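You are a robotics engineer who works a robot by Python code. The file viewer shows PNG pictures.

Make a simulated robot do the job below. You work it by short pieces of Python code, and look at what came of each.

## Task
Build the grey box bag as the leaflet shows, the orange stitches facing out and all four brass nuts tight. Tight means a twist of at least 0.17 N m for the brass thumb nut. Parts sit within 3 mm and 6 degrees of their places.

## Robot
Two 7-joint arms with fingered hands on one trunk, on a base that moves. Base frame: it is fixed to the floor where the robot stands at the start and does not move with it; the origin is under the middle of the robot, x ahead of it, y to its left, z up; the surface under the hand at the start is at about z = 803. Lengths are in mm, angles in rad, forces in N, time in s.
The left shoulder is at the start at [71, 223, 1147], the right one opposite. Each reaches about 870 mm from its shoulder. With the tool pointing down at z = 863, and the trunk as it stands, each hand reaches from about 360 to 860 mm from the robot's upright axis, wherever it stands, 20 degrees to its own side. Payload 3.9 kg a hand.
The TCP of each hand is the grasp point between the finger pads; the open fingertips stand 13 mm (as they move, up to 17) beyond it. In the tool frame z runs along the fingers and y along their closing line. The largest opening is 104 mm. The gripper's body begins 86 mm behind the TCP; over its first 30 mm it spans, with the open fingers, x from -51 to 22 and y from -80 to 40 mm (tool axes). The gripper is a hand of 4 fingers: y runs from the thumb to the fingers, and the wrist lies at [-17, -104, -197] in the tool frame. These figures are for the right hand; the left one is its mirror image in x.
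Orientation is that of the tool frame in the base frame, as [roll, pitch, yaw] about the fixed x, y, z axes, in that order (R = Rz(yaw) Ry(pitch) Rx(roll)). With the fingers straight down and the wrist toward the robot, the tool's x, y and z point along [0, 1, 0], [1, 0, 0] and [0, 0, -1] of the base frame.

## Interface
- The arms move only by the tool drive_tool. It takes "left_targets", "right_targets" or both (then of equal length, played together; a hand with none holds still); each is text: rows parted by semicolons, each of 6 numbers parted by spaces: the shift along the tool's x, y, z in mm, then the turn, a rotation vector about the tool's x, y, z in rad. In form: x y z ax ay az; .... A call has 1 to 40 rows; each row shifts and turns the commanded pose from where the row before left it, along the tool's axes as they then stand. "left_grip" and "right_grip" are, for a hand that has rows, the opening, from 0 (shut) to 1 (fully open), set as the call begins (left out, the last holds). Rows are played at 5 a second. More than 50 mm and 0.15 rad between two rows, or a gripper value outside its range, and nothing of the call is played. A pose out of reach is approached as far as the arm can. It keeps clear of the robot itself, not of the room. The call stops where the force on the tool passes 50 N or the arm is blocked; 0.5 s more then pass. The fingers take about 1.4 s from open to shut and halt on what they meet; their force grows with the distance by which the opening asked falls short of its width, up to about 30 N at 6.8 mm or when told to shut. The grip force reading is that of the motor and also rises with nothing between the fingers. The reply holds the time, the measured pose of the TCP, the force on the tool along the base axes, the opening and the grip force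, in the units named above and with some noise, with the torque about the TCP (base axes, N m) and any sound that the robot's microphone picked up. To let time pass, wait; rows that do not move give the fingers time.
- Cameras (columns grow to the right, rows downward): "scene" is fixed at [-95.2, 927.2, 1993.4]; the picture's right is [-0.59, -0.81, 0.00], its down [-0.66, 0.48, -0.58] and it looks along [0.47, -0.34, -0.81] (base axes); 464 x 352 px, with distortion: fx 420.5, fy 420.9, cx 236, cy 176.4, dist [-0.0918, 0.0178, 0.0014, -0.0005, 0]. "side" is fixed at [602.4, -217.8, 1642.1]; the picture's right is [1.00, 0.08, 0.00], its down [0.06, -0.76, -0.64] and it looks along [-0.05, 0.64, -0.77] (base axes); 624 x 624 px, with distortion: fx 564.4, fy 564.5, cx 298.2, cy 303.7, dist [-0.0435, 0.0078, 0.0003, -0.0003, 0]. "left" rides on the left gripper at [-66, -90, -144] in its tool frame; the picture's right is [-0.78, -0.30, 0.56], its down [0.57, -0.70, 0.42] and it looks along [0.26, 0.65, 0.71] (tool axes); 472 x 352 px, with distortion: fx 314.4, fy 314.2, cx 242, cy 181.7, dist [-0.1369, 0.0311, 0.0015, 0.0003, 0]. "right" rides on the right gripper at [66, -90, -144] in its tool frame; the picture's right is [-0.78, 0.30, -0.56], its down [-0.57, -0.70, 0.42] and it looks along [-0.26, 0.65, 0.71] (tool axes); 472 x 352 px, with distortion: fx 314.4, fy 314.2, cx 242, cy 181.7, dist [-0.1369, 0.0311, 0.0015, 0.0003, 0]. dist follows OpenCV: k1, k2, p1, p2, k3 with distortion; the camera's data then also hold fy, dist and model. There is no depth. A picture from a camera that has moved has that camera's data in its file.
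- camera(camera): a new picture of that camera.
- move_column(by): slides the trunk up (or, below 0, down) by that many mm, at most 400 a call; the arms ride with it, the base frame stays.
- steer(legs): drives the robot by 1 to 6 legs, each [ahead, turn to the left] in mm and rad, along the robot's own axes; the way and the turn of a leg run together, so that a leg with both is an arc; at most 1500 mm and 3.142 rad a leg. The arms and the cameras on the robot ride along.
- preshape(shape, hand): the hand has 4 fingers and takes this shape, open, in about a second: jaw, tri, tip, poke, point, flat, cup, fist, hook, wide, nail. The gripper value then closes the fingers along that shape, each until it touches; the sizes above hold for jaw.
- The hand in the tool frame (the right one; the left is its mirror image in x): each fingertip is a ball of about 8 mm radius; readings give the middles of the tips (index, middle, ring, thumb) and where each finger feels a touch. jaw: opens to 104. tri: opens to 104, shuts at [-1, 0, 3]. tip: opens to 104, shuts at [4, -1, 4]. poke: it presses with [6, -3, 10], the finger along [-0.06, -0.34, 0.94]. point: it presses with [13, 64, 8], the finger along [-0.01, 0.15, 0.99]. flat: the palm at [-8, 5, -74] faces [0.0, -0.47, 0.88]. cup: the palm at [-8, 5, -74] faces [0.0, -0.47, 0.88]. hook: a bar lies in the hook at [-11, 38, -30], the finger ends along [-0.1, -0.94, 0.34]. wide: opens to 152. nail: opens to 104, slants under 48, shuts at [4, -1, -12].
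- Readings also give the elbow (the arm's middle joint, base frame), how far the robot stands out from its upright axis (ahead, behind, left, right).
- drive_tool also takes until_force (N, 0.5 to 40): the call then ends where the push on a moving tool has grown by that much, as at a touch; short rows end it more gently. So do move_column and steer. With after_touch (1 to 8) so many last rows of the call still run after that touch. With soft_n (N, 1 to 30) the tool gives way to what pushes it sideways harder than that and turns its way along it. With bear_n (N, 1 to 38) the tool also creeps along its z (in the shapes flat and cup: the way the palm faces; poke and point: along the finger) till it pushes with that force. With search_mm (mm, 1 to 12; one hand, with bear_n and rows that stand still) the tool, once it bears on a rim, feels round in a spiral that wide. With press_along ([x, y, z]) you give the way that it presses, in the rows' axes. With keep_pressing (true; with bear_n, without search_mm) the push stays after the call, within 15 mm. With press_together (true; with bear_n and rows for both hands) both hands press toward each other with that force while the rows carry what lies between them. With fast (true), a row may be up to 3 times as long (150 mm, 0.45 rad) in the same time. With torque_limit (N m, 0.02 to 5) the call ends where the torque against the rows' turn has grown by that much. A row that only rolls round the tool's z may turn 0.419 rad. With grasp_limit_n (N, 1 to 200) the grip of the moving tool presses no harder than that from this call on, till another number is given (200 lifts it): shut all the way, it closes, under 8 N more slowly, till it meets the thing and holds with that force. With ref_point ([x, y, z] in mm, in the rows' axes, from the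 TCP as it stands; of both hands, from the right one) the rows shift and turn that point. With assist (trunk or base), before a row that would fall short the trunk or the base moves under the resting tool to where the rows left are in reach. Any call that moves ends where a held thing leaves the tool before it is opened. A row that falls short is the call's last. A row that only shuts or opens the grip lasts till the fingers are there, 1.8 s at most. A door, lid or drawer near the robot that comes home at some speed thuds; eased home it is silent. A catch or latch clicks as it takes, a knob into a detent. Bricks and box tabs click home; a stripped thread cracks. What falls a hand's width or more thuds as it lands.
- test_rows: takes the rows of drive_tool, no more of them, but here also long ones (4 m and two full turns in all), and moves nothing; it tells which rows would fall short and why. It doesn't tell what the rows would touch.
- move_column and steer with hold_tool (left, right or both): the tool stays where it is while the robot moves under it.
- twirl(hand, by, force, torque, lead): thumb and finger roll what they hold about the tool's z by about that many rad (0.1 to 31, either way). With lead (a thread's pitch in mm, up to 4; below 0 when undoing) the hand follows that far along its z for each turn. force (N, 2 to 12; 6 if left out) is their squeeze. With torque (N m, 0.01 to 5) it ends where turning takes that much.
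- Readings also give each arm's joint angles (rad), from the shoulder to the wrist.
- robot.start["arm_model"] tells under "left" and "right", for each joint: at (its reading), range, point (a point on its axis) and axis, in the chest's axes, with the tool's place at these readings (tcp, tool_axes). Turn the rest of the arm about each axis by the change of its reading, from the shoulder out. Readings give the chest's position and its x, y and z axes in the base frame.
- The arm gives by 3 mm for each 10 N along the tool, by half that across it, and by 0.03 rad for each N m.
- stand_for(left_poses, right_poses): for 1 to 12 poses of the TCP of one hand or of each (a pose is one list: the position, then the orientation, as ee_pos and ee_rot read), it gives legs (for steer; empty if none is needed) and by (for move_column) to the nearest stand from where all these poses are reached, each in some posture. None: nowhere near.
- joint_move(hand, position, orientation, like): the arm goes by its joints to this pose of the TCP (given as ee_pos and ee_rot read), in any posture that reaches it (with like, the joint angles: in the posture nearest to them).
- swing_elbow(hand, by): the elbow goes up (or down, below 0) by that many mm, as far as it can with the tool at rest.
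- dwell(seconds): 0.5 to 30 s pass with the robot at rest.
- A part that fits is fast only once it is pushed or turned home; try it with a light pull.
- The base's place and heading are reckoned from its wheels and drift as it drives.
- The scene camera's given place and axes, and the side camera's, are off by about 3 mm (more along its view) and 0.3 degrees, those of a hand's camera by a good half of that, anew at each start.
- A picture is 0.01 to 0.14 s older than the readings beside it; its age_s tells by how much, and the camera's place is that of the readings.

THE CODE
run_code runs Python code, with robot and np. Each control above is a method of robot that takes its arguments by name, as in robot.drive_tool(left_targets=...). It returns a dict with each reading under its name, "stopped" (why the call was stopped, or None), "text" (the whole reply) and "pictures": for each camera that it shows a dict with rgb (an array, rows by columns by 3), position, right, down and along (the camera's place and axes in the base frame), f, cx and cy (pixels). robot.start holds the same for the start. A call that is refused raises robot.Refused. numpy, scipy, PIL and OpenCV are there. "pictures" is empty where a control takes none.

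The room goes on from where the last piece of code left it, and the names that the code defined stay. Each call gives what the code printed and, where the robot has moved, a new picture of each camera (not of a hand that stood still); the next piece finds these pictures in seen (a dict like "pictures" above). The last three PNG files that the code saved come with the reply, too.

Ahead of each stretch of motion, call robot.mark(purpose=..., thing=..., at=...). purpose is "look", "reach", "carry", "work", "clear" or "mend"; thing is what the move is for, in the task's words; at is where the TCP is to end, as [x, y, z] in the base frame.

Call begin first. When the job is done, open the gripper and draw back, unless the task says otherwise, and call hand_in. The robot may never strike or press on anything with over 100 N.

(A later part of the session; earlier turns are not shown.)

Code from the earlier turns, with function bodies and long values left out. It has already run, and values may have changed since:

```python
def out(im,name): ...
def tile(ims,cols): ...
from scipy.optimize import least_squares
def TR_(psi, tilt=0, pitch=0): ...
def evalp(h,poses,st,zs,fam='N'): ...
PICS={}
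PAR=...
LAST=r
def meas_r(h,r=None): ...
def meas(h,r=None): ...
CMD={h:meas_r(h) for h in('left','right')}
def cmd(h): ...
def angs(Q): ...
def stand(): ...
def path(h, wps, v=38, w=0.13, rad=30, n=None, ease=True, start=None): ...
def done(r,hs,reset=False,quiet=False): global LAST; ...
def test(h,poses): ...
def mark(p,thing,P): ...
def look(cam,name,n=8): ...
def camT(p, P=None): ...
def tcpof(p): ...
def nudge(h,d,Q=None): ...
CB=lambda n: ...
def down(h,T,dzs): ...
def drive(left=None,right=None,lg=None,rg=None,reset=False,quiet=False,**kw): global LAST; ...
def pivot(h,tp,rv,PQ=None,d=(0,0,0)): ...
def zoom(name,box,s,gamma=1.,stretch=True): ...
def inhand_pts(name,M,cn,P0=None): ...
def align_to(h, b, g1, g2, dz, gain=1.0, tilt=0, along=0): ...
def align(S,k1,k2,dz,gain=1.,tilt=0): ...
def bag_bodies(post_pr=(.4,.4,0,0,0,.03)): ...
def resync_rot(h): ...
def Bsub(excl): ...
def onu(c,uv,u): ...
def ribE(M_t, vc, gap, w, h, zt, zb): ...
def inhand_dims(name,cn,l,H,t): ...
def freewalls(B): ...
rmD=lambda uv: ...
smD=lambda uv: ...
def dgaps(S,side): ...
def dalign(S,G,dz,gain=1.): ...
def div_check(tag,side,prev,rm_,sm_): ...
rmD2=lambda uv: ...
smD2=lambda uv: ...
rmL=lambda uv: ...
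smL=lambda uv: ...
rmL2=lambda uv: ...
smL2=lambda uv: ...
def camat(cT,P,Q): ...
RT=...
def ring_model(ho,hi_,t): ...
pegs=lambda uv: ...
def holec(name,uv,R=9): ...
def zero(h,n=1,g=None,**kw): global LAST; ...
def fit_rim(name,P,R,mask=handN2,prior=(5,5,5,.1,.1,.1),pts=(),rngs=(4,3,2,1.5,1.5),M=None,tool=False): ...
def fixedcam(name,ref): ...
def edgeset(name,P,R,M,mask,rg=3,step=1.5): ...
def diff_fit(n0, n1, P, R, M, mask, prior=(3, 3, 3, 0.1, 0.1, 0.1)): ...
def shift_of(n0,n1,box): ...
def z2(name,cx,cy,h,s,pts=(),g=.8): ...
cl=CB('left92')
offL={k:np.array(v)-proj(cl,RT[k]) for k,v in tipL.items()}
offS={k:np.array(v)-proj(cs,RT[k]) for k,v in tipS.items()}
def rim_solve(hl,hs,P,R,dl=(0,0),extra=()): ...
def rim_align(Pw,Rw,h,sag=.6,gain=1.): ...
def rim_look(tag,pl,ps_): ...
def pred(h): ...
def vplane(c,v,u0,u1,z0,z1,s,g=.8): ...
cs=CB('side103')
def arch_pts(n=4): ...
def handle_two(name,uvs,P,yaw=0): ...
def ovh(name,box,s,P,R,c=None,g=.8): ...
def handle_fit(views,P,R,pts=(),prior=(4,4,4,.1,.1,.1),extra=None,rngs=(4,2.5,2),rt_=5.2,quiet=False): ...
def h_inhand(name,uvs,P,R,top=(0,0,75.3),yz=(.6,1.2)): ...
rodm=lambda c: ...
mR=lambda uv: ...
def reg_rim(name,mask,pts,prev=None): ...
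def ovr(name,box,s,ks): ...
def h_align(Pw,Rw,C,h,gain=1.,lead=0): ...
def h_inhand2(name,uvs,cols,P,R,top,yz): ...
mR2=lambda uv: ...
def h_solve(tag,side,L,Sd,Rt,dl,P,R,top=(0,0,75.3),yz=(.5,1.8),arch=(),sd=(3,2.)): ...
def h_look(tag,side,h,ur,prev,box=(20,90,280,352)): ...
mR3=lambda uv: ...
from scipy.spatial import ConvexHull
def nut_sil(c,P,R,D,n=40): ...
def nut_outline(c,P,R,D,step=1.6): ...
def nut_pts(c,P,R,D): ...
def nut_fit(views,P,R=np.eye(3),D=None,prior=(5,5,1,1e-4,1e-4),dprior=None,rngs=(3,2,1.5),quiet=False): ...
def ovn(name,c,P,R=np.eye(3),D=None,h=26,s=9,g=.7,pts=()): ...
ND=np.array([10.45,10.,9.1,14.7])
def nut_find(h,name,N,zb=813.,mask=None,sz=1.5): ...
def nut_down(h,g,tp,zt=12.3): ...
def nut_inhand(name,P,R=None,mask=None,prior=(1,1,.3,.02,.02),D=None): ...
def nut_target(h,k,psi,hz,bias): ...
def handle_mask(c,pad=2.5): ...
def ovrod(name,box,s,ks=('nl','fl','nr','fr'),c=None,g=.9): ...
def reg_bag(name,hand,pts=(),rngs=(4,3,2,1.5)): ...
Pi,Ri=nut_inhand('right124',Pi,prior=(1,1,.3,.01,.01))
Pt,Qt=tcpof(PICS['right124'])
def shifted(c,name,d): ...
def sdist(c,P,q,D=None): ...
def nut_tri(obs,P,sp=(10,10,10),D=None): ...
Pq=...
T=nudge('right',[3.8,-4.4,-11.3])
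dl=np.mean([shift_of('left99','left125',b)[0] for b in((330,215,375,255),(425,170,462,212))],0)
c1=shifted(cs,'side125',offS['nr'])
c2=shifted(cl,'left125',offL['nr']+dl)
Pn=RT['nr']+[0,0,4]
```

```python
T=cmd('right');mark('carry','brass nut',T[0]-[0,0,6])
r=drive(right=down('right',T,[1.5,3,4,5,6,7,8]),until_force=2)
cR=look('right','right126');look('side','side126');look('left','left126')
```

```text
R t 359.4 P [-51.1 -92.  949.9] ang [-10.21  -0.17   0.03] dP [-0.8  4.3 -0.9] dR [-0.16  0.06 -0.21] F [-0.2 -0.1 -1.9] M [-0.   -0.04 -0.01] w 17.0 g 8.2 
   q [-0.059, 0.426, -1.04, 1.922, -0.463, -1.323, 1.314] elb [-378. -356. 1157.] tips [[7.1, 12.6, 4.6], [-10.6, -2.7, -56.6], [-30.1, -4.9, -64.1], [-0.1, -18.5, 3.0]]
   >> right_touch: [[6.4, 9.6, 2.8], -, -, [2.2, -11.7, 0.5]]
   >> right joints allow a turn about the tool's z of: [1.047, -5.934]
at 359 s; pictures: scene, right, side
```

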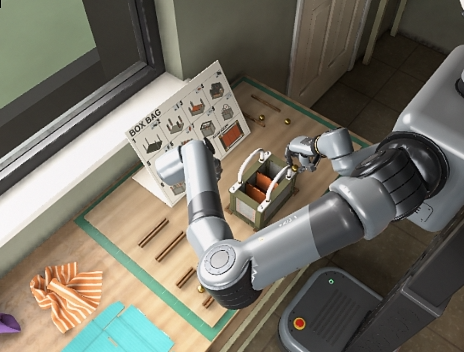

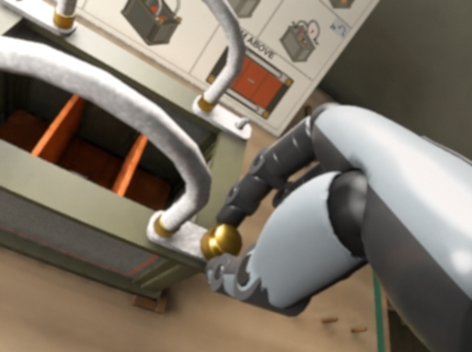

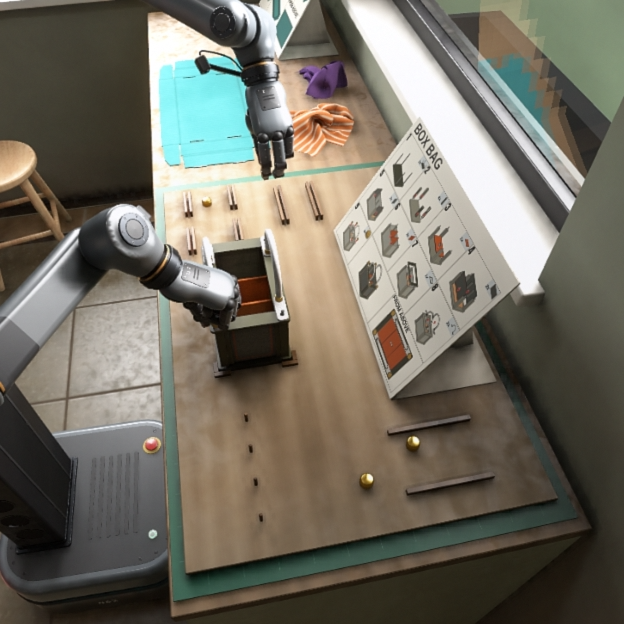

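```python
k='nr'
d1=shift_of('left99','left126',(330,215,375,255));d2=shift_of('left99','left126',(425,170,462,212));print(d1,d2);dl=(d1[0]+d2[0])/2
c1=shifted(cs,'side126',offS[k]);c2=shifted(cl,'left126',offL[k]+dl)
P=RT[k]+[0,0,-5.5]
ims=[ovn('side126',c1,P,h=20,s=12),ovn('left126',c2,P,h=24,s=10),z2('right126',220,240,48,5),z2('side125',216,320,20,12),z2('left125',340,24,24,10),z2('right125',220,240,48,5)]
out(tile(ims,3),'a.png')
print(LAST['text'])
```

```text
(array([-0.28, -0.09], dtype=float32), 0.9826199091461221) (array([-0.32, -0.16], dtype=float32), 0.972634030147604)
time: 359.4
left_ee_pos: [469.1, 603.9, 1034.0]
left_ee_rot: [3.138, -0.001, 0.448]
left_contact_force: [-0.7, -0.2, -0.3]
left_moment: [-0.02, -0.01, -0.03]
left_width: 22.8
left_grasp_force: 0.0
left_shape: tri
left_fingertips: [[-8.3, 18.5, 3.8], [11.2, 19.6, 3.8], [29.2, -7.2, -53.3], [0.1, -19.7, 2.8]]
left_joint angles: [0.552, 1.204, -0.876, 1.845, 1.717, -0.873, -0.906]
left_elbow: [112.8, 773.6, 1346.2]
right_ee_pos: [422.8, 316.2, 949.9]
right_ee_rot: [-3.141, 0.003, 1.664]
right_contact_force: [-0.2, -0.2, -1.9]
right_moment: [0.01, -0.04, -0.01]
right_width: 17.0
right_grasp_force: 8.2
right_shape: tip
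right_fingertips: [[7.1, 12.6, 4.6], [-10.6, -2.7, -56.6], [-30.1, -4.9, -64.1], [-0.1, -18.5, 3.0]]
right_touch: [[6.4, 9.6, 2.8], -, -, [2.2, -11.7, 0.5]]
right_joint angles: [-0.059, 0.426, -1.04, 1.922, -0.463, -1.323, 1.314]
right_elbow: [178.7, -25.8, 1156.8]
right joints allow a turn about the tool's z of: [1.047, -5.934]
trunk travel left (down, up): [-884.0, 56.0]
robot x, y, heading: [36.6, 264.4, 0.252]
stands out: [556.0, 243.0, 545.0, 390.0]
chest position: [37.1, 267.6, 1431.0]
chest axes: [[0.9688, 0.2478, 0.0], [-0.2478, 0.9688, -0.0002], [0.0, 0.0002, 1.0]]
stops so far: 1
at 359 s; pictures: a.png
```

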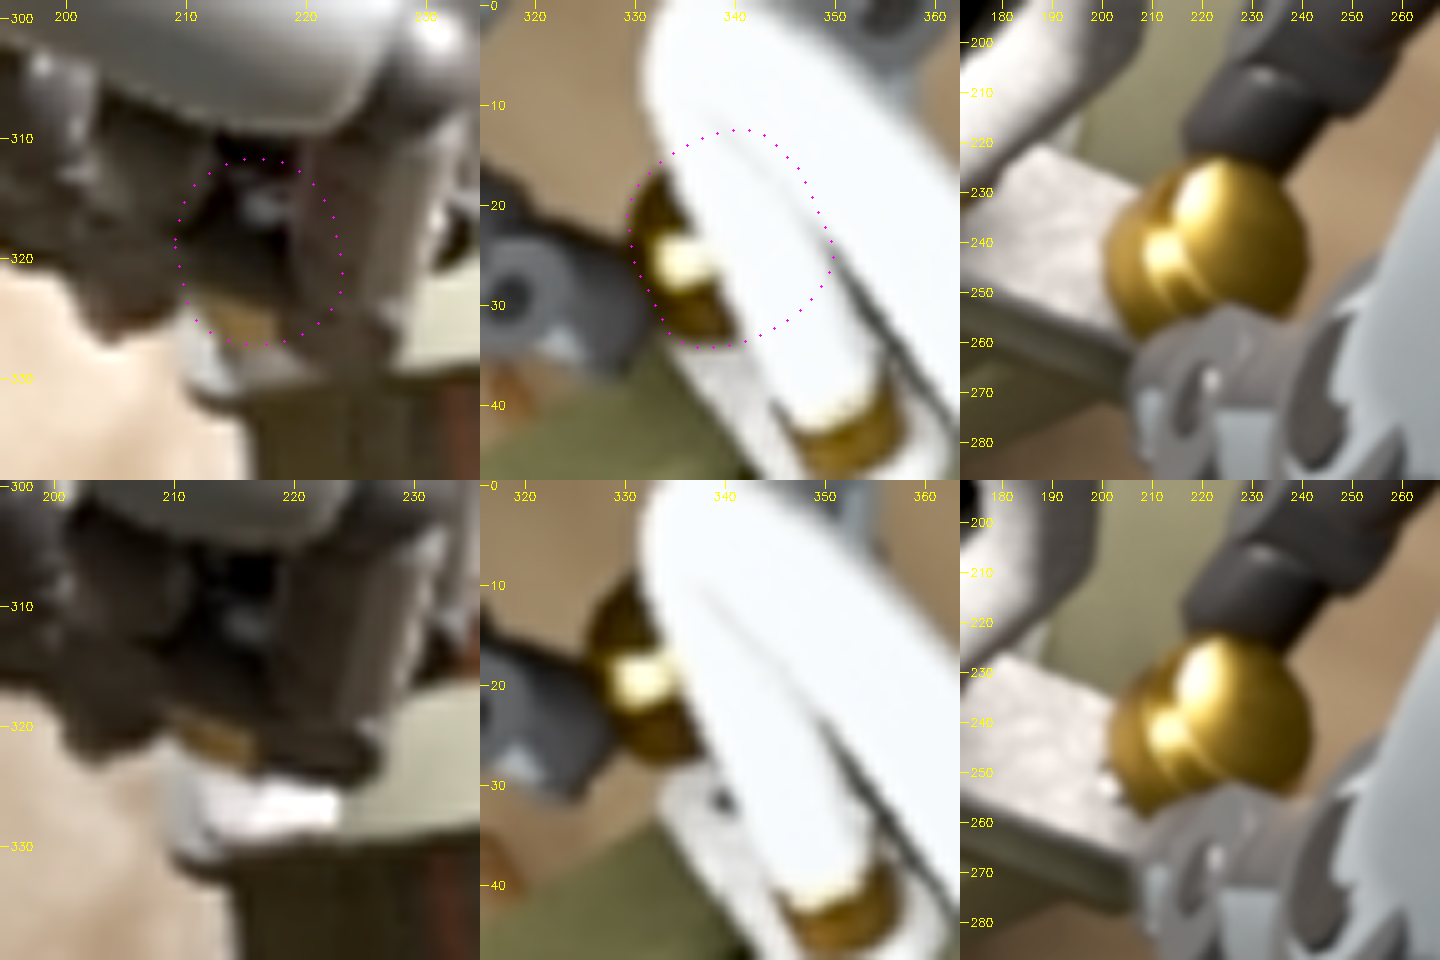

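```python
T=cmd('right');mark('work','brass nut',T[0]-[0,0,2])
r=drive(right=down('right',T,[.6,1.2,1.8,2.4,3,3.6]),until_force=2.5)
r=zero('right',3)
```

```text
R t 361.2 P [-50.8 -92.3 949.4] ang [-10.21  -0.06  -0.21] dP [-0.6  4.   0. ] dR [-0.09 -0.19 -0.21] F [0.2 2.5 0.7] M [ 0.02 -0.01 -0.04] w 17.1 g 8.2 
   q [-0.061, 0.428, -1.04, 1.92, -0.464, -1.318, 1.316] elb [-376. -359. 1156.] tips [[7.1, 12.6, 4.6], [-10.6, -2.7, -56.6], [-30.1, -4.9, -64.1], [-0.1, -18.5, 3.0]]
   >> right_touch: [[6.0, 8.9, 3.7], -, -, [1.8, -11.5, 0.4]]
   >> right joints allow a turn about the tool's z of: [1.047, -5.934]
   >> stopped in row 6 (right hand): the force on the tool changed by as much as was asked; the commanded pose now lies on the row's line, as far along as the tool got
R t 361.8 P [-50.9 -92.4 949.4] ang [-10.21  -0.06  -0.21] dP [-0.6  3.9  0. ] dR [-0.09 -0.19 -0.21] F [-0.1  1.7  0.2] M [ 0.02 -0.01 -0.02] w 17.1 g 8.1 
   q [-0.061, 0.428, -1.04, 1.92, -0.464, -1.319, 1.314] elb [-376. -359. 1156.] tips [[7.1, 12.6, 4.6], [-10.6, -2.7, -56.6], [-30.1, -4.9, -64.1], [-0.1, -18.5, 3.0]]
   >> left_mean force: [-0.52, -0.07, -0.02]
   >> right_mean force: [-0.68, 2.25, 0.15]
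   >> right_touch: [[6.7, 8.9, 3.6], -, -, [2.0, -11.0, -0.1]]
   >> right joints allow a turn about the tool's z of: [1.047, -5.934]
at 362 s; pictures: scene, side
```

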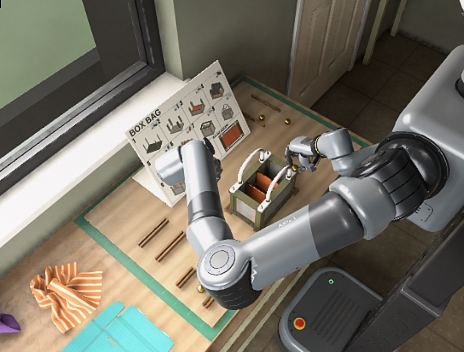

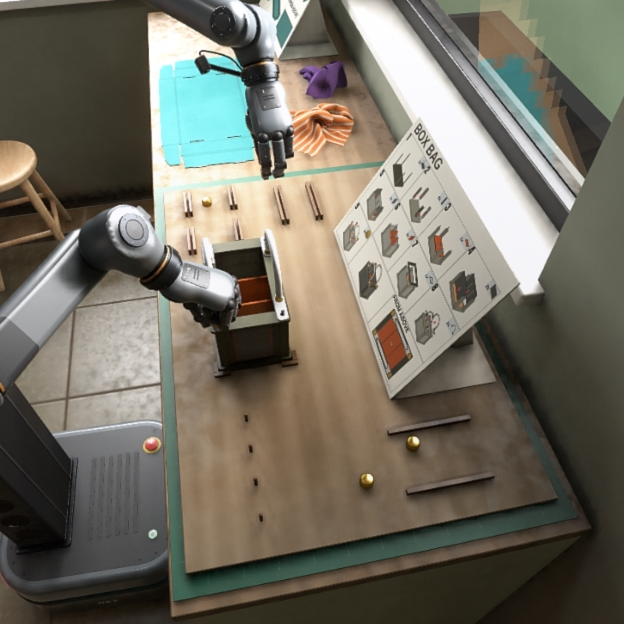

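```python
T=cmd('right');mark('work','brass nut',T[0]-[0,0,1])
look('right','right127');look('side','side127');look('left','left127')
r=robot.twirl(hand='right',by=6.3,force=6,torque=0.12,lead=1.0);done(r,['right'])
look('right','right128');look('side','side128');look('left','left128')
ims=[z2(c+t,*p) for t in('127','128') for c,p in(('side',(216,322,20,12)),('left',(340,24,24,10)),('right',(220,240,48,5)))]
out(tile(ims,3),'a.png')
```

```text
R t 411.0 P [-50.3 -88.7 947.8] ang [-9.52  0.06 -0.03] dP [-0.   7.6 -1.6] dR [ 0.05 -0.04  0.48] F [-0.7 -0.6 -0.5] M [ 0.04 -0.04  0.  ] w 22.1 g 0.1 
   q [0.257, 0.625, -1.321, 1.962, -0.262, -1.403, 1.623] elb [-290. -404. 1190.] tips [[8.5, 18.5, 5.4], [-10.8, -2.8, -45.9], [-29.4, -7.1, -53.8], [-0.4, -22.3, 3.0]]
   >> left_mean force: [0.09, -0.03, 0.03]
   >> right_mean force: [-0.35, 0.38, -0.01]
   >> fingers rolled: 6.301
   >> strokes: 6
at 411 s; pictures: scene, right, side, a.png
```

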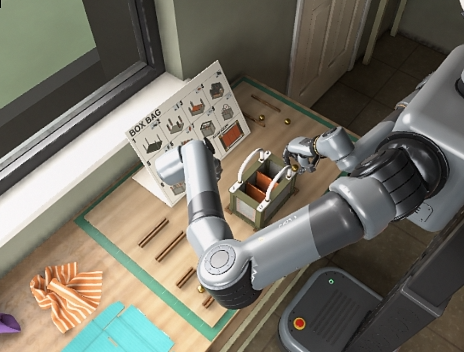

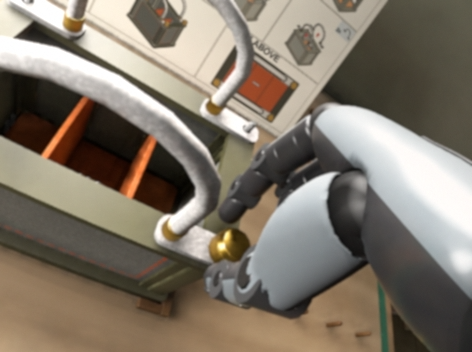

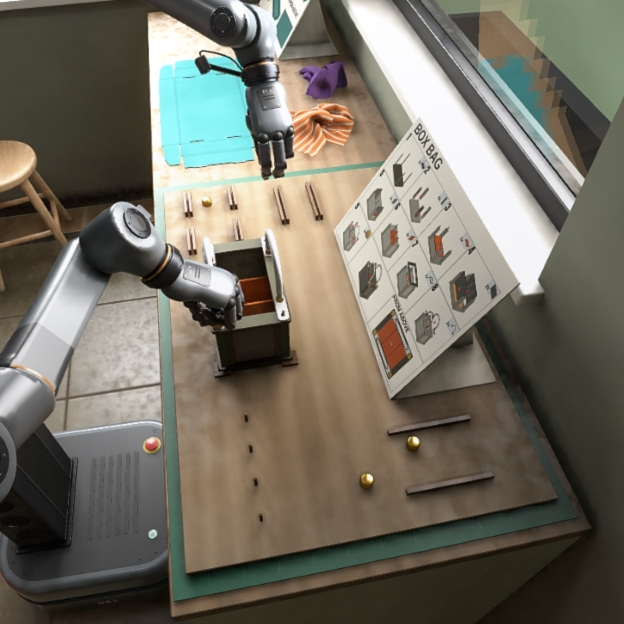

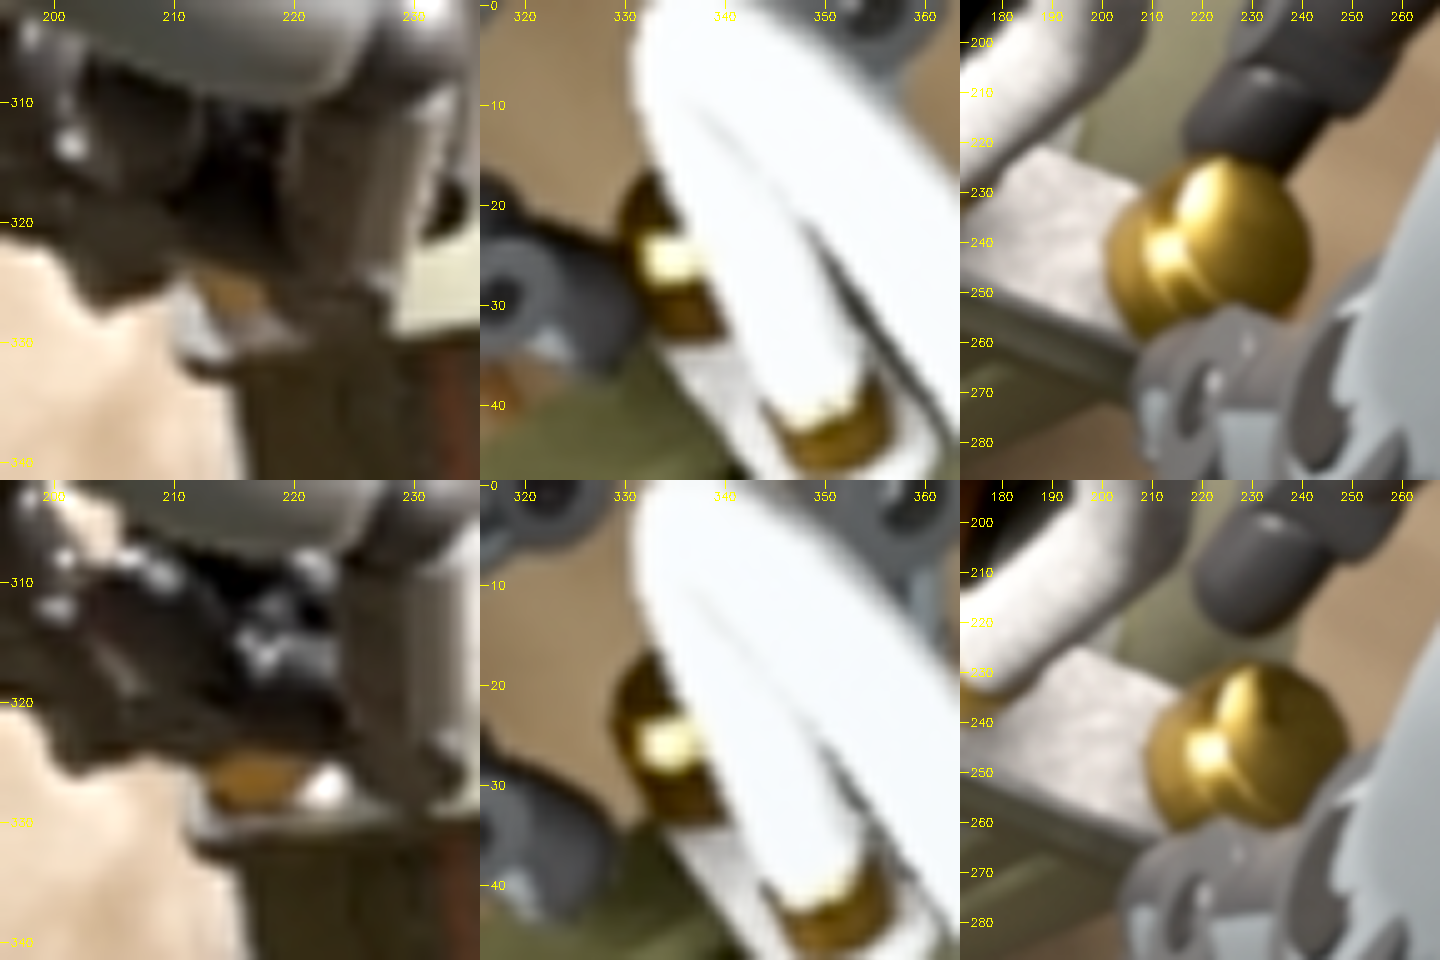

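```python
print(r['text'])
print({k:v for k,v in r.items() if k not in('text','pictures')}.keys())
for t in('127','128'):
    c=camT(PICS['right'+t]);Pt,Qt=tcpof(PICS['right'+t])
    print(t,Pt,angs(Qt))
g127=nut_inhand('right127',(3.3,-1.7,12.4),prior=(2,2,1,.01,.01))
g128=nut_inhand('right128',(0,-2,12.4),prior=(3,3,1,.01,.01),mask=lambda uv:uv[:,1]<257)
ims=[ovn('right127',camT(PICS['right127']),*g127,h=36,s=8),ovn('right128',camT(PICS['right128']),*g128,h=36,s=8)]
out(tile(ims,2),'a.png')
for t,g in(('127',g127),('128',g128)):
    Pt,Qt=tcpof(PICS['right'+t]);print(Pt+Qt@g[0])
```

```text
time: 411.0
left_ee_pos: [469.3, 603.8, 1034.0]
left_ee_rot: [3.138, -0.001, 0.448]
left_contact_force: [0.7, 0.5, 0.2]
left_mean force: [0.09, -0.03, 0.03]
left_moment: [-0.02, -0.01, 0.0]
left_width: 22.8
left_grasp_force: 0.1
left_shape: tri
left_fingertips: [[-8.3, 18.5, 3.8], [11.2, 19.6, 3.8], [29.2, -7.2, -53.3], [0.1, -19.7, 2.8]]
left_joint angles: [0.552, 1.204, -0.876, 1.847, 1.717, -0.873, -0.906]
left_elbow: [112.8, 773.6, 1346.2]
right_ee_pos: [422.7, 319.6, 947.8]
right_ee_rot: [3.141, -0.001, 1.676]
right_contact_force: [-0.5, -0.8, -0.5]
right_mean force: [-0.35, 0.38, -0.01]
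right_moment: [0.05, -0.03, 0.0]
right_width: 22.1
right_grasp_force: 0.1
right_shape: tip
right_fingertips: [[8.5, 18.5, 5.4], [-10.8, -2.8, -45.9], [-29.4, -7.1, -53.8], [-0.4, -22.3, 3.0]]
right_joint angles: [0.257, 0.625, -1.321, 1.962, -0.262, -1.403, 1.623]
right_elbow: [276.5, -48.6, 1189.6]
trunk travel left (down, up): [-883.0, 57.0]
robot x, y, heading: [36.6, 264.5, 0.252]
stands out: [556.0, 243.0, 545.0, 431.0]
chest position: [36.8, 267.7, 1429.7]
chest axes: [[0.9688, 0.2478, -0.0002], [-0.2478, 0.9688, 0.0], [0.0002, 0.0001, 1.0]]
stops so far: 1
fingers rolled: 6.301
strokes: 6
dict_keys(['stopped', 'time', 'left_ee_pos', 'left_ee_rot', 'left_contact_force', 'left_mean force', 'left_moment', 'left_width', 'left_grasp_force', 'left_shape', 'left_fingertips', 'left_joint angles', 'left_elbow', 'right_ee_pos', 'right_ee_rot', 'right_contact_force', 'right_mean force', 'right_moment', 'right_width', 'right_grasp_force', 'right_shape', 'right_fingertips', 'right_joint angles', 'right_elbow', 'trunk travel left (down, up)', 'robot x, y, heading', 'stands out', 'chest position', 'chest axes', 'stops so far', 'fingers rolled', 'strokes'])
127 [-51.27 -94.06 949.22] [-10.39  -0.17  -0.14]
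128 [-49.39 -90.3  948.15] [-9.7  -0.    0.03]
nut [ 5.1  -1.93 13.11] tilt [-0.05 -0.05] D [10.45 10.    9.1  14.7 ] med [np.float64(0.18)] sd [0.31 0.5  0.75 0.57 0.55]
nut [-0.25 -1.86 12.6 ] tilt [-0.01  0.  ] D [10.45 10.    9.1  14.7 ] med [np.float64(0.27)] sd [0.36 0.6  0.85 0.57 0.56]
[-52.22 -88.75 936.09]
[-51.27 -90.23 935.55]
at 411 s; pictures: a.png
```

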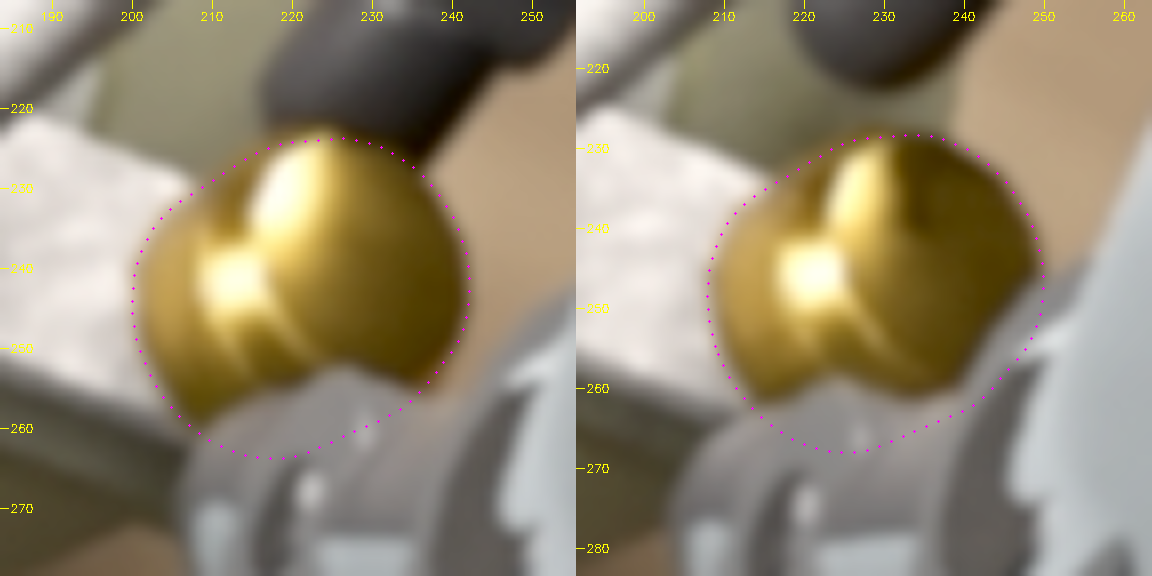

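```python
CMD['right']=meas_r('right')
mark('work','brass nut',meas('right')[0]-[0,0,1])
r=zero('right',1,grasp_limit_n=200)
r=robot.twirl(hand='right',by=4.0,force=6,torque=0.12,lead=1.0);done(r,['right'],reset=True)
def nutpics(t,k='nr',h='right',prev=None):
    look(h,h+t);look('side','side'+t)
    o='left' if h=='right' else 'right';look(o,o+t)
look('right','right129');look('side','side129');look('left','left129')
ims=[z2(c+t,*p) for t in('128','129') for c,p in(('side',(216,322,20,12)),('left',(340,24,24,10)),('right',(220,240,48,5)))]
out(tile(ims,3),'a.png')
g129=nut_inhand('right129',(0,-2,12.4),prior=(3,3,1,.01,.01),mask=lambda uv:uv[:,1]<257)
```

```text
R t 411.3 P [-50.3 -88.6 947.9] ang [-9.52  0.06 -0.03] dP [-0.1  0.1  0.1] dR [0. 0. 0.] F [0.  0.8 0.4] M [ 0.01 -0.01  0.  ] w 22.1 g 0.1 
   q [0.257, 0.625, -1.321, 1.962, -0.262, -1.403, 1.623] elb [-290. -404. 1190.] tips [[8.5, 18.5, 5.4], [-10.8, -2.8, -45.9], [-29.4, -7.1, -53.8], [-0.4, -22.3, 3.0]]
   >> left_mean force: [-0.15, -0.16, -0.46]
   >> right_mean force: [0.41, -0.64, 0.41]
   >> right joints allow a turn about the tool's z of: [1.222, -4.712]
R t 444.1 P [-50.6 -87.  949.1] ang [-58.11  -0.52   0.21] dP [0. 0. 0.] dR [0. 0. 0.] F [ 0.1  0.4 -0.3] M [ 0.01 -0.03  0.05] w 39.4 g 0.1 
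   q [-0.099, -0.021, -0.899, 1.611, -0.707, -1.745, 1.803] elb [-381. -231. 1140.] tips [[9.2, 25.3, 4.1], [-11.3, -4.4, -46.2], [-29.4, -7.1, -53.8], [-1.2, -28.6, 2.1]]
   >> left_mean force: [-0.06, 0.01, 0.11]
   >> right_mean force: [0.61, 0.55, -0.31]
   >> fingers rolled: 3.997
   >> strokes: 3
nut [ 0.03  0.28 12.47] tilt [0.   0.04] D [10.45 10.    9.1  14.7 ] med [np.float64(0.29)] sd [0.4  0.62 0.84 0.57 0.56]
at 444 s; pictures: scene, right, side, a.png
```

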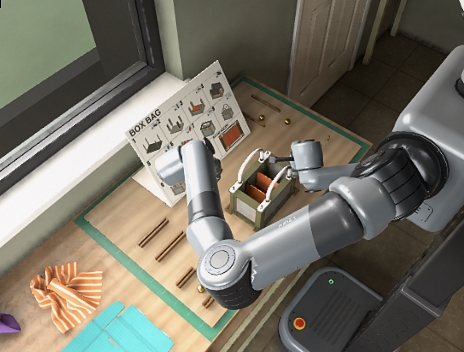

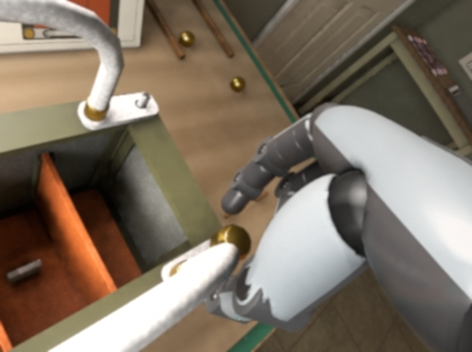

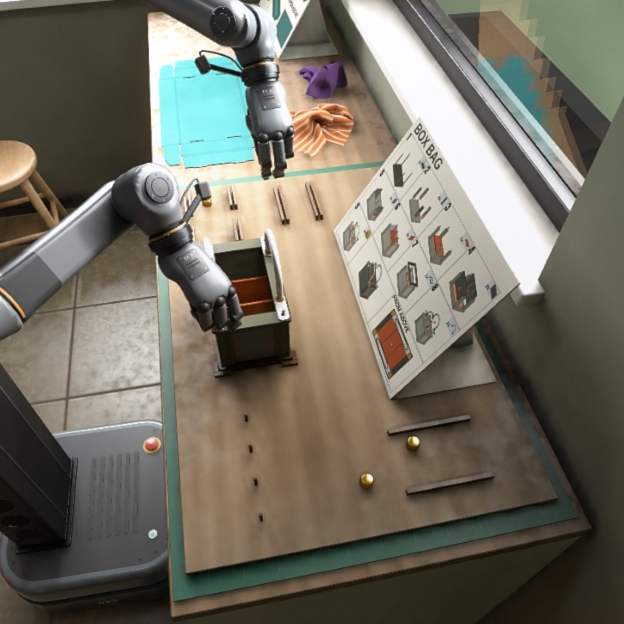

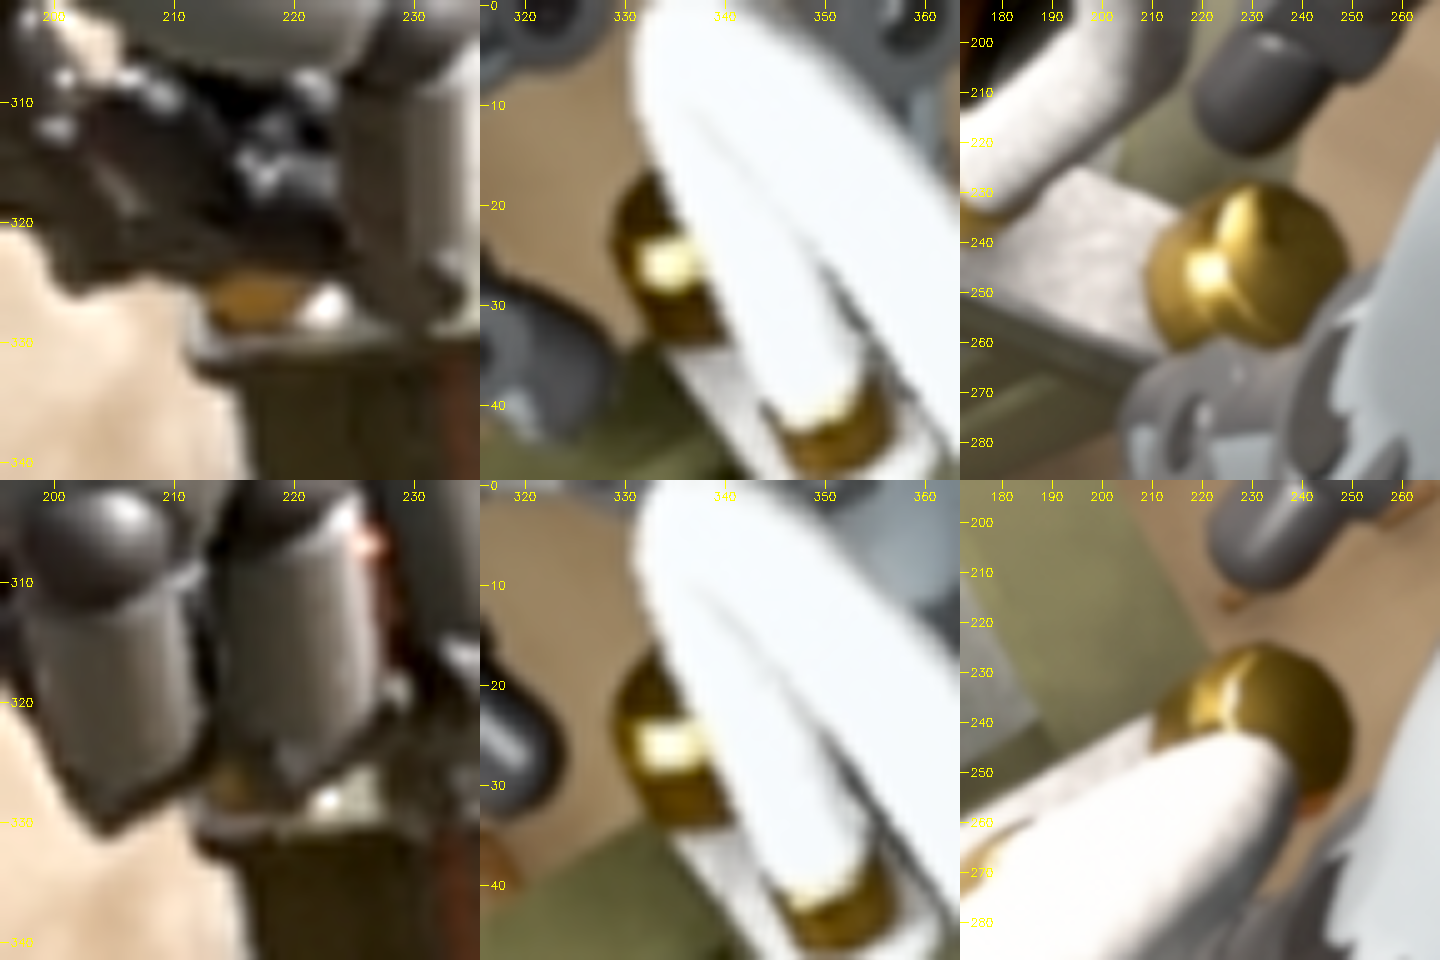

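```python
print(r['text'][-700:], r['stopped'])
for t in('126','127','128','129'):
    a=shift_of('left99','left'+t,(330,215,375,255))[0];b=shift_of('left99','left'+t,(425,170,462,212))[0]
    hd=shift_of('left126','left'+t,(342,30,364,52))[0]
    print(t,a,b,'handle collar',hd)
ims=[z2('left'+t,338,27,16,14,g=.6) for t in('126','127','128','129')]
out(tile(ims,4),'a.png')
out(zoom('left129',(230,0,472,200),6,.8),'b.png')
out(zoom('side129',(140,160,320,380),6,.7),'c.png')
```

```text
, 0.009, 0.828]
right_contact_force: [0.0, 0.4, -0.3]
right_mean force: [0.61, 0.55, -0.31]
right_moment: [0.02, -0.03, 0.05]
right_width: 39.4
right_grasp_force: 0.1
right_shape: tip
right_fingertips: [[9.2, 25.3, 4.1], [-11.3, -4.4, -46.2], [-29.4, -7.1, -53.8], [-1.2, -28.6, 2.1]]
right_joint angles: [-0.099, -0.021, -0.899, 1.611, -0.707, -1.745, 1.803]
right_elbow: [142.5, 94.2, 1140.2]
trunk travel left (down, up): [-883.0, 57.0]
robot x, y, heading: [36.6, 264.5, 0.252]
stands out: [556.0, 243.0, 545.0, 289.0]
chest position: [36.8, 267.7, 1429.5]
chest axes: [[0.9688, 0.2478, -0.0002], [-0.2478, 0.9688, -0.0001], [0.0001, 0.0001, 1.0]]
stops so far: 1
fingers rolled: 3.997
strokes: 3 None
126 [-0.28 -0.09] [-0.32 -0.16] handle collar [-0.  0.]
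127 [-0.24 -0.44] [-0.42 -0.49] handle collar [-0.18 -0.29]
128 [-0.47 -0.51] [-0.88 -0.46] handle collar [-0.47  0.07]
129 [-0.12 -0.58] [-0.51 -0.63] handle collar [-0.01 -0.3 ]
at 444 s; pictures: a.png, b.png, c.png
```

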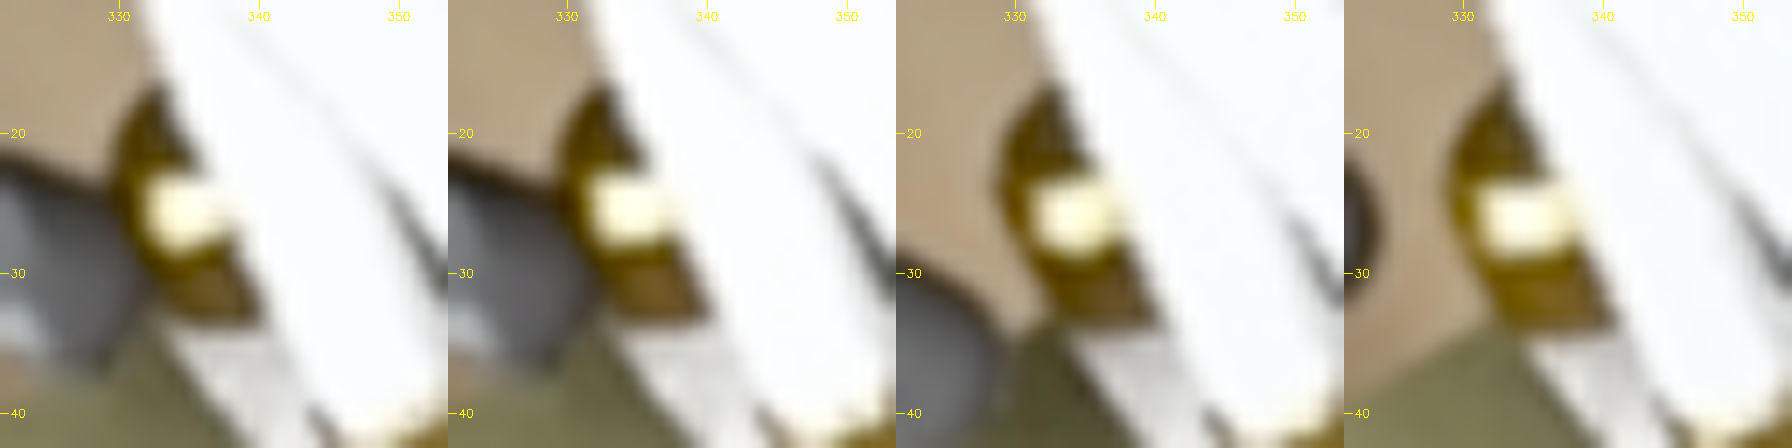

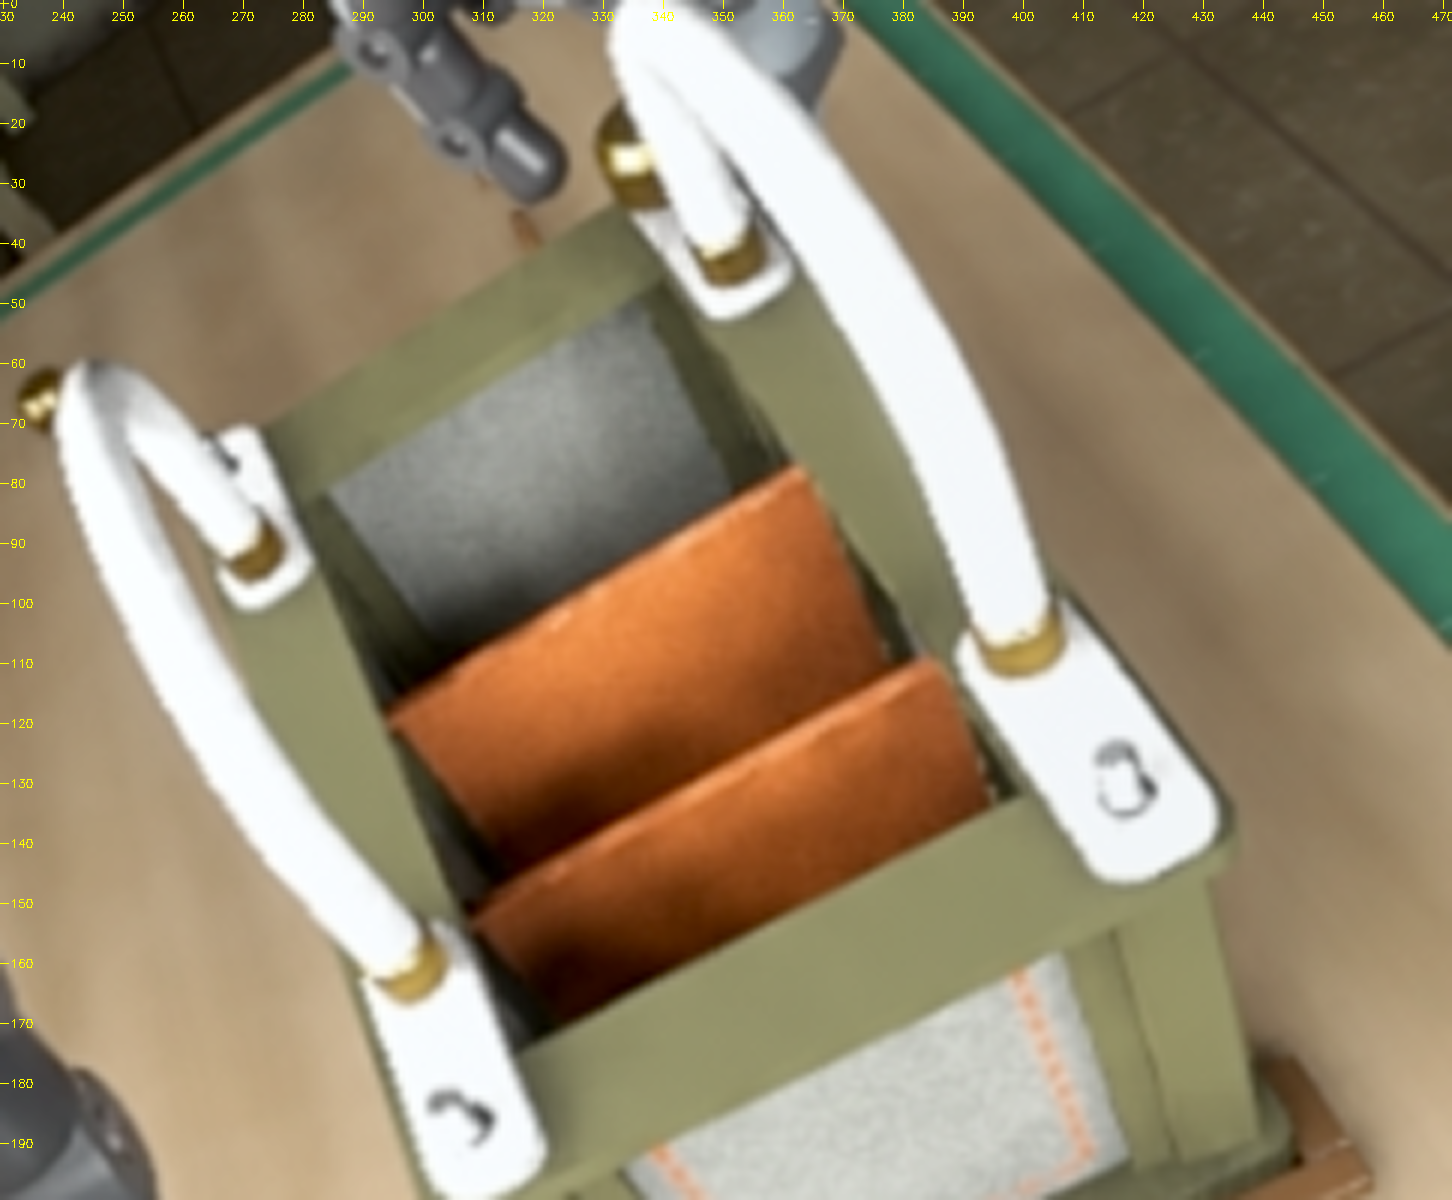

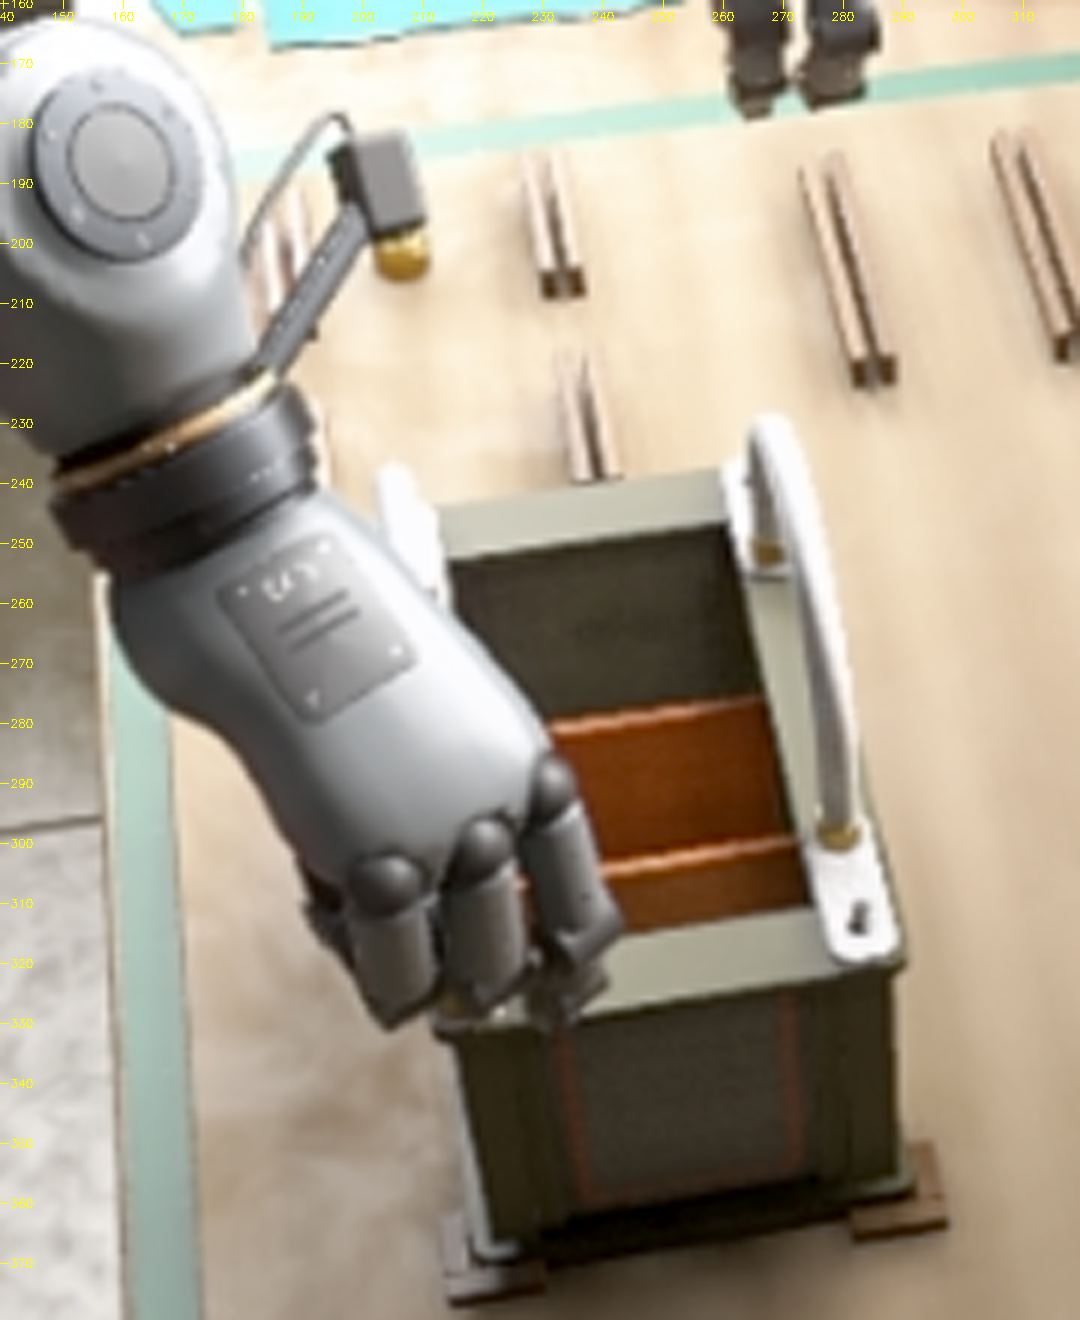

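```python
am=robot.start['arm_model']['right'];print([j['range'] for j in am['joints']] if 'joints' in am else am)
for k in('nr','fr'):
    print(k);evalp('right',[(RT[k]+[0,0,3],(p,0)) for p in(35,20,-10,-35,-50)],stand()[0],[1330,1380,1429,1480])
for k in('nl','fl'):
    print(k);evalp('left',[(RT[k]+[0,0,3],(p,0)) for p in(50,35,10,-20,-35)],stand()[0],[1330,1380,1429,1480])
print('nl right');evalp('right',[(RT['nl']+[0,0,3],(p,0)) for p in(130,150,170,190,210)],stand()[0],[1330,1380,1429,1480])
```

```text
{'at': [1.80118, 0.6833, -1.16099, 1.31214, -1.86157, 1.50395, -2.13454], 'range': [[-1.15192, 2.96706], [-0.40143, 2.56563], [-2.56563, 2.56563], [0.03491, 2.51327], [-2.86234, 2.86234], [-2.00713, 2.00713], [-3.00197, 3.00197]], 'point': [[69.8, -153.7, 0.1], [89.8, -215.8, 24.2], [168.1, -241.3, 51.3], [358.1, -272.7, 120.4], [433.1, -196.4, 157.2], [499.5, 31.9, 187.9], [532.6, 31.9, 144.0]], 'axis': [[-0.0001, -0.9554, 0.2954], [0.2284, -0.2876, -0.9301], [0.9029, -0.2947, 0.3129], [-0.3546, -0.0994, 0.9297], [0.4658, 0.8434, 0.2678], [-0.6751, 0.5344, -0.5086], [0.6019, 0.0003, -0.7986]], 'slides': [False, False, False, False, False, False, False], 'tcp': [604.0, 48.8, -8.6], 'tool_axes': [[-0.0001, 1.0, 0.0003], [1.0, 0.0001, 0.0001], [0.0001, 0.0003, -1.0]]}
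nr
fr
nl
fl
nl right
at 444 s; pictures: none, as the robot has not moved
```

```python
print(stand())
Z=[1330,1380,1429,1480]
for h,k,ps in(('right','nr',(35,20,-10,-35,-50)),('right','fr',(35,20,-10,-35,-50)),('left','nl',(50,35,10,-20,-35)),('left','fl',(50,35,10,-20,-35)),('right','nl',(130,150,170,190,210))):
    m,q,_=evalp(h,[(RT[k]+[0,0,3],(p,0)) for p in ps],stand()[0],Z);print(h,k,ps);print(m.round(2))
def about(h,tp,dpsi,dz=0,T=None):
    return pivot(h,tp,(0,0,dpsi),T,(0,0,dz))
P,Q=cmd('right');N=P+Q@[0,0.3,12.5];print(N)
tpR2=np.array([4.2,-1.2,0])
def pose_on(N,psi,z,tp):
    Q=TR_(psi);P=np.array([N[0],N[1],z])-Q@tp;return P,Q
ps=[pose_on(N,p,948.2,tpR2) for p in list(range(-45,31,15))+list(range(15,-51,-13))]
test('right',ps)
```

```text
((np.float64(-435.9568472558428), np.float64(-35.25926678256716), np.float64(-1.203307747847381)), np.float64(1429.5))
right nr (35, 20, -10, -35, -50)
[[0.17 0.31 0.46 0.64]
 [0.2  0.34 0.49 0.67]
 [0.36 0.47 0.6  0.77]
 [0.35 0.43 0.49 0.52]
 [0.23 0.3  0.35 0.39]]
right fr (35, 20, -10, -35, -50)
[[0.44 0.57 0.71 0.88]
 [0.45 0.58 0.73 0.89]
 [0.47 0.6  0.73 0.72]
 [0.3  0.4  0.5  0.52]
 [0.22 0.3  0.38 0.41]]
left nl (50, 35, 10, -20, -35)
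[[0.34 0.42 0.48 0.53]
 [0.35 0.46 0.59 0.69]
 [0.19 0.31 0.46 0.64]
 [0.09 0.23 0.39 0.58]
 [0.08 0.22 0.38 0.56]]
left fl (50, 35, 10, -20, -35)
[[0.28 0.37 0.45 0.53]
 [0.32 0.45 0.56 0.67]
 [0.4  0.53 0.68 0.85]
 [0.34 0.47 0.62 0.79]
 [0.35 0.47 0.62 0.78]]
right nl (130, 150, 170, 190, 210)
[[ 0.78  0.72  0.65  0.56]
 [ 0.68  0.62  0.53  0.42]
 [ 0.53  0.49  0.4   0.22]
 [ 0.4   0.37  0.24 -1.  ]
 [ 0.31  0.26  0.11 -1.  ]]
[-50.57 -87.24 936.6 ]
every row is in reach
right fingertips at the last pose, as now bent (base frame): [[446.0, 309.0, 944.0], [410.0, 310.0, 994.0], [396.0, 296.0, 1002.0], [396.0, 331.0, 946.0]]
at 444 s; pictures: scene, side
```

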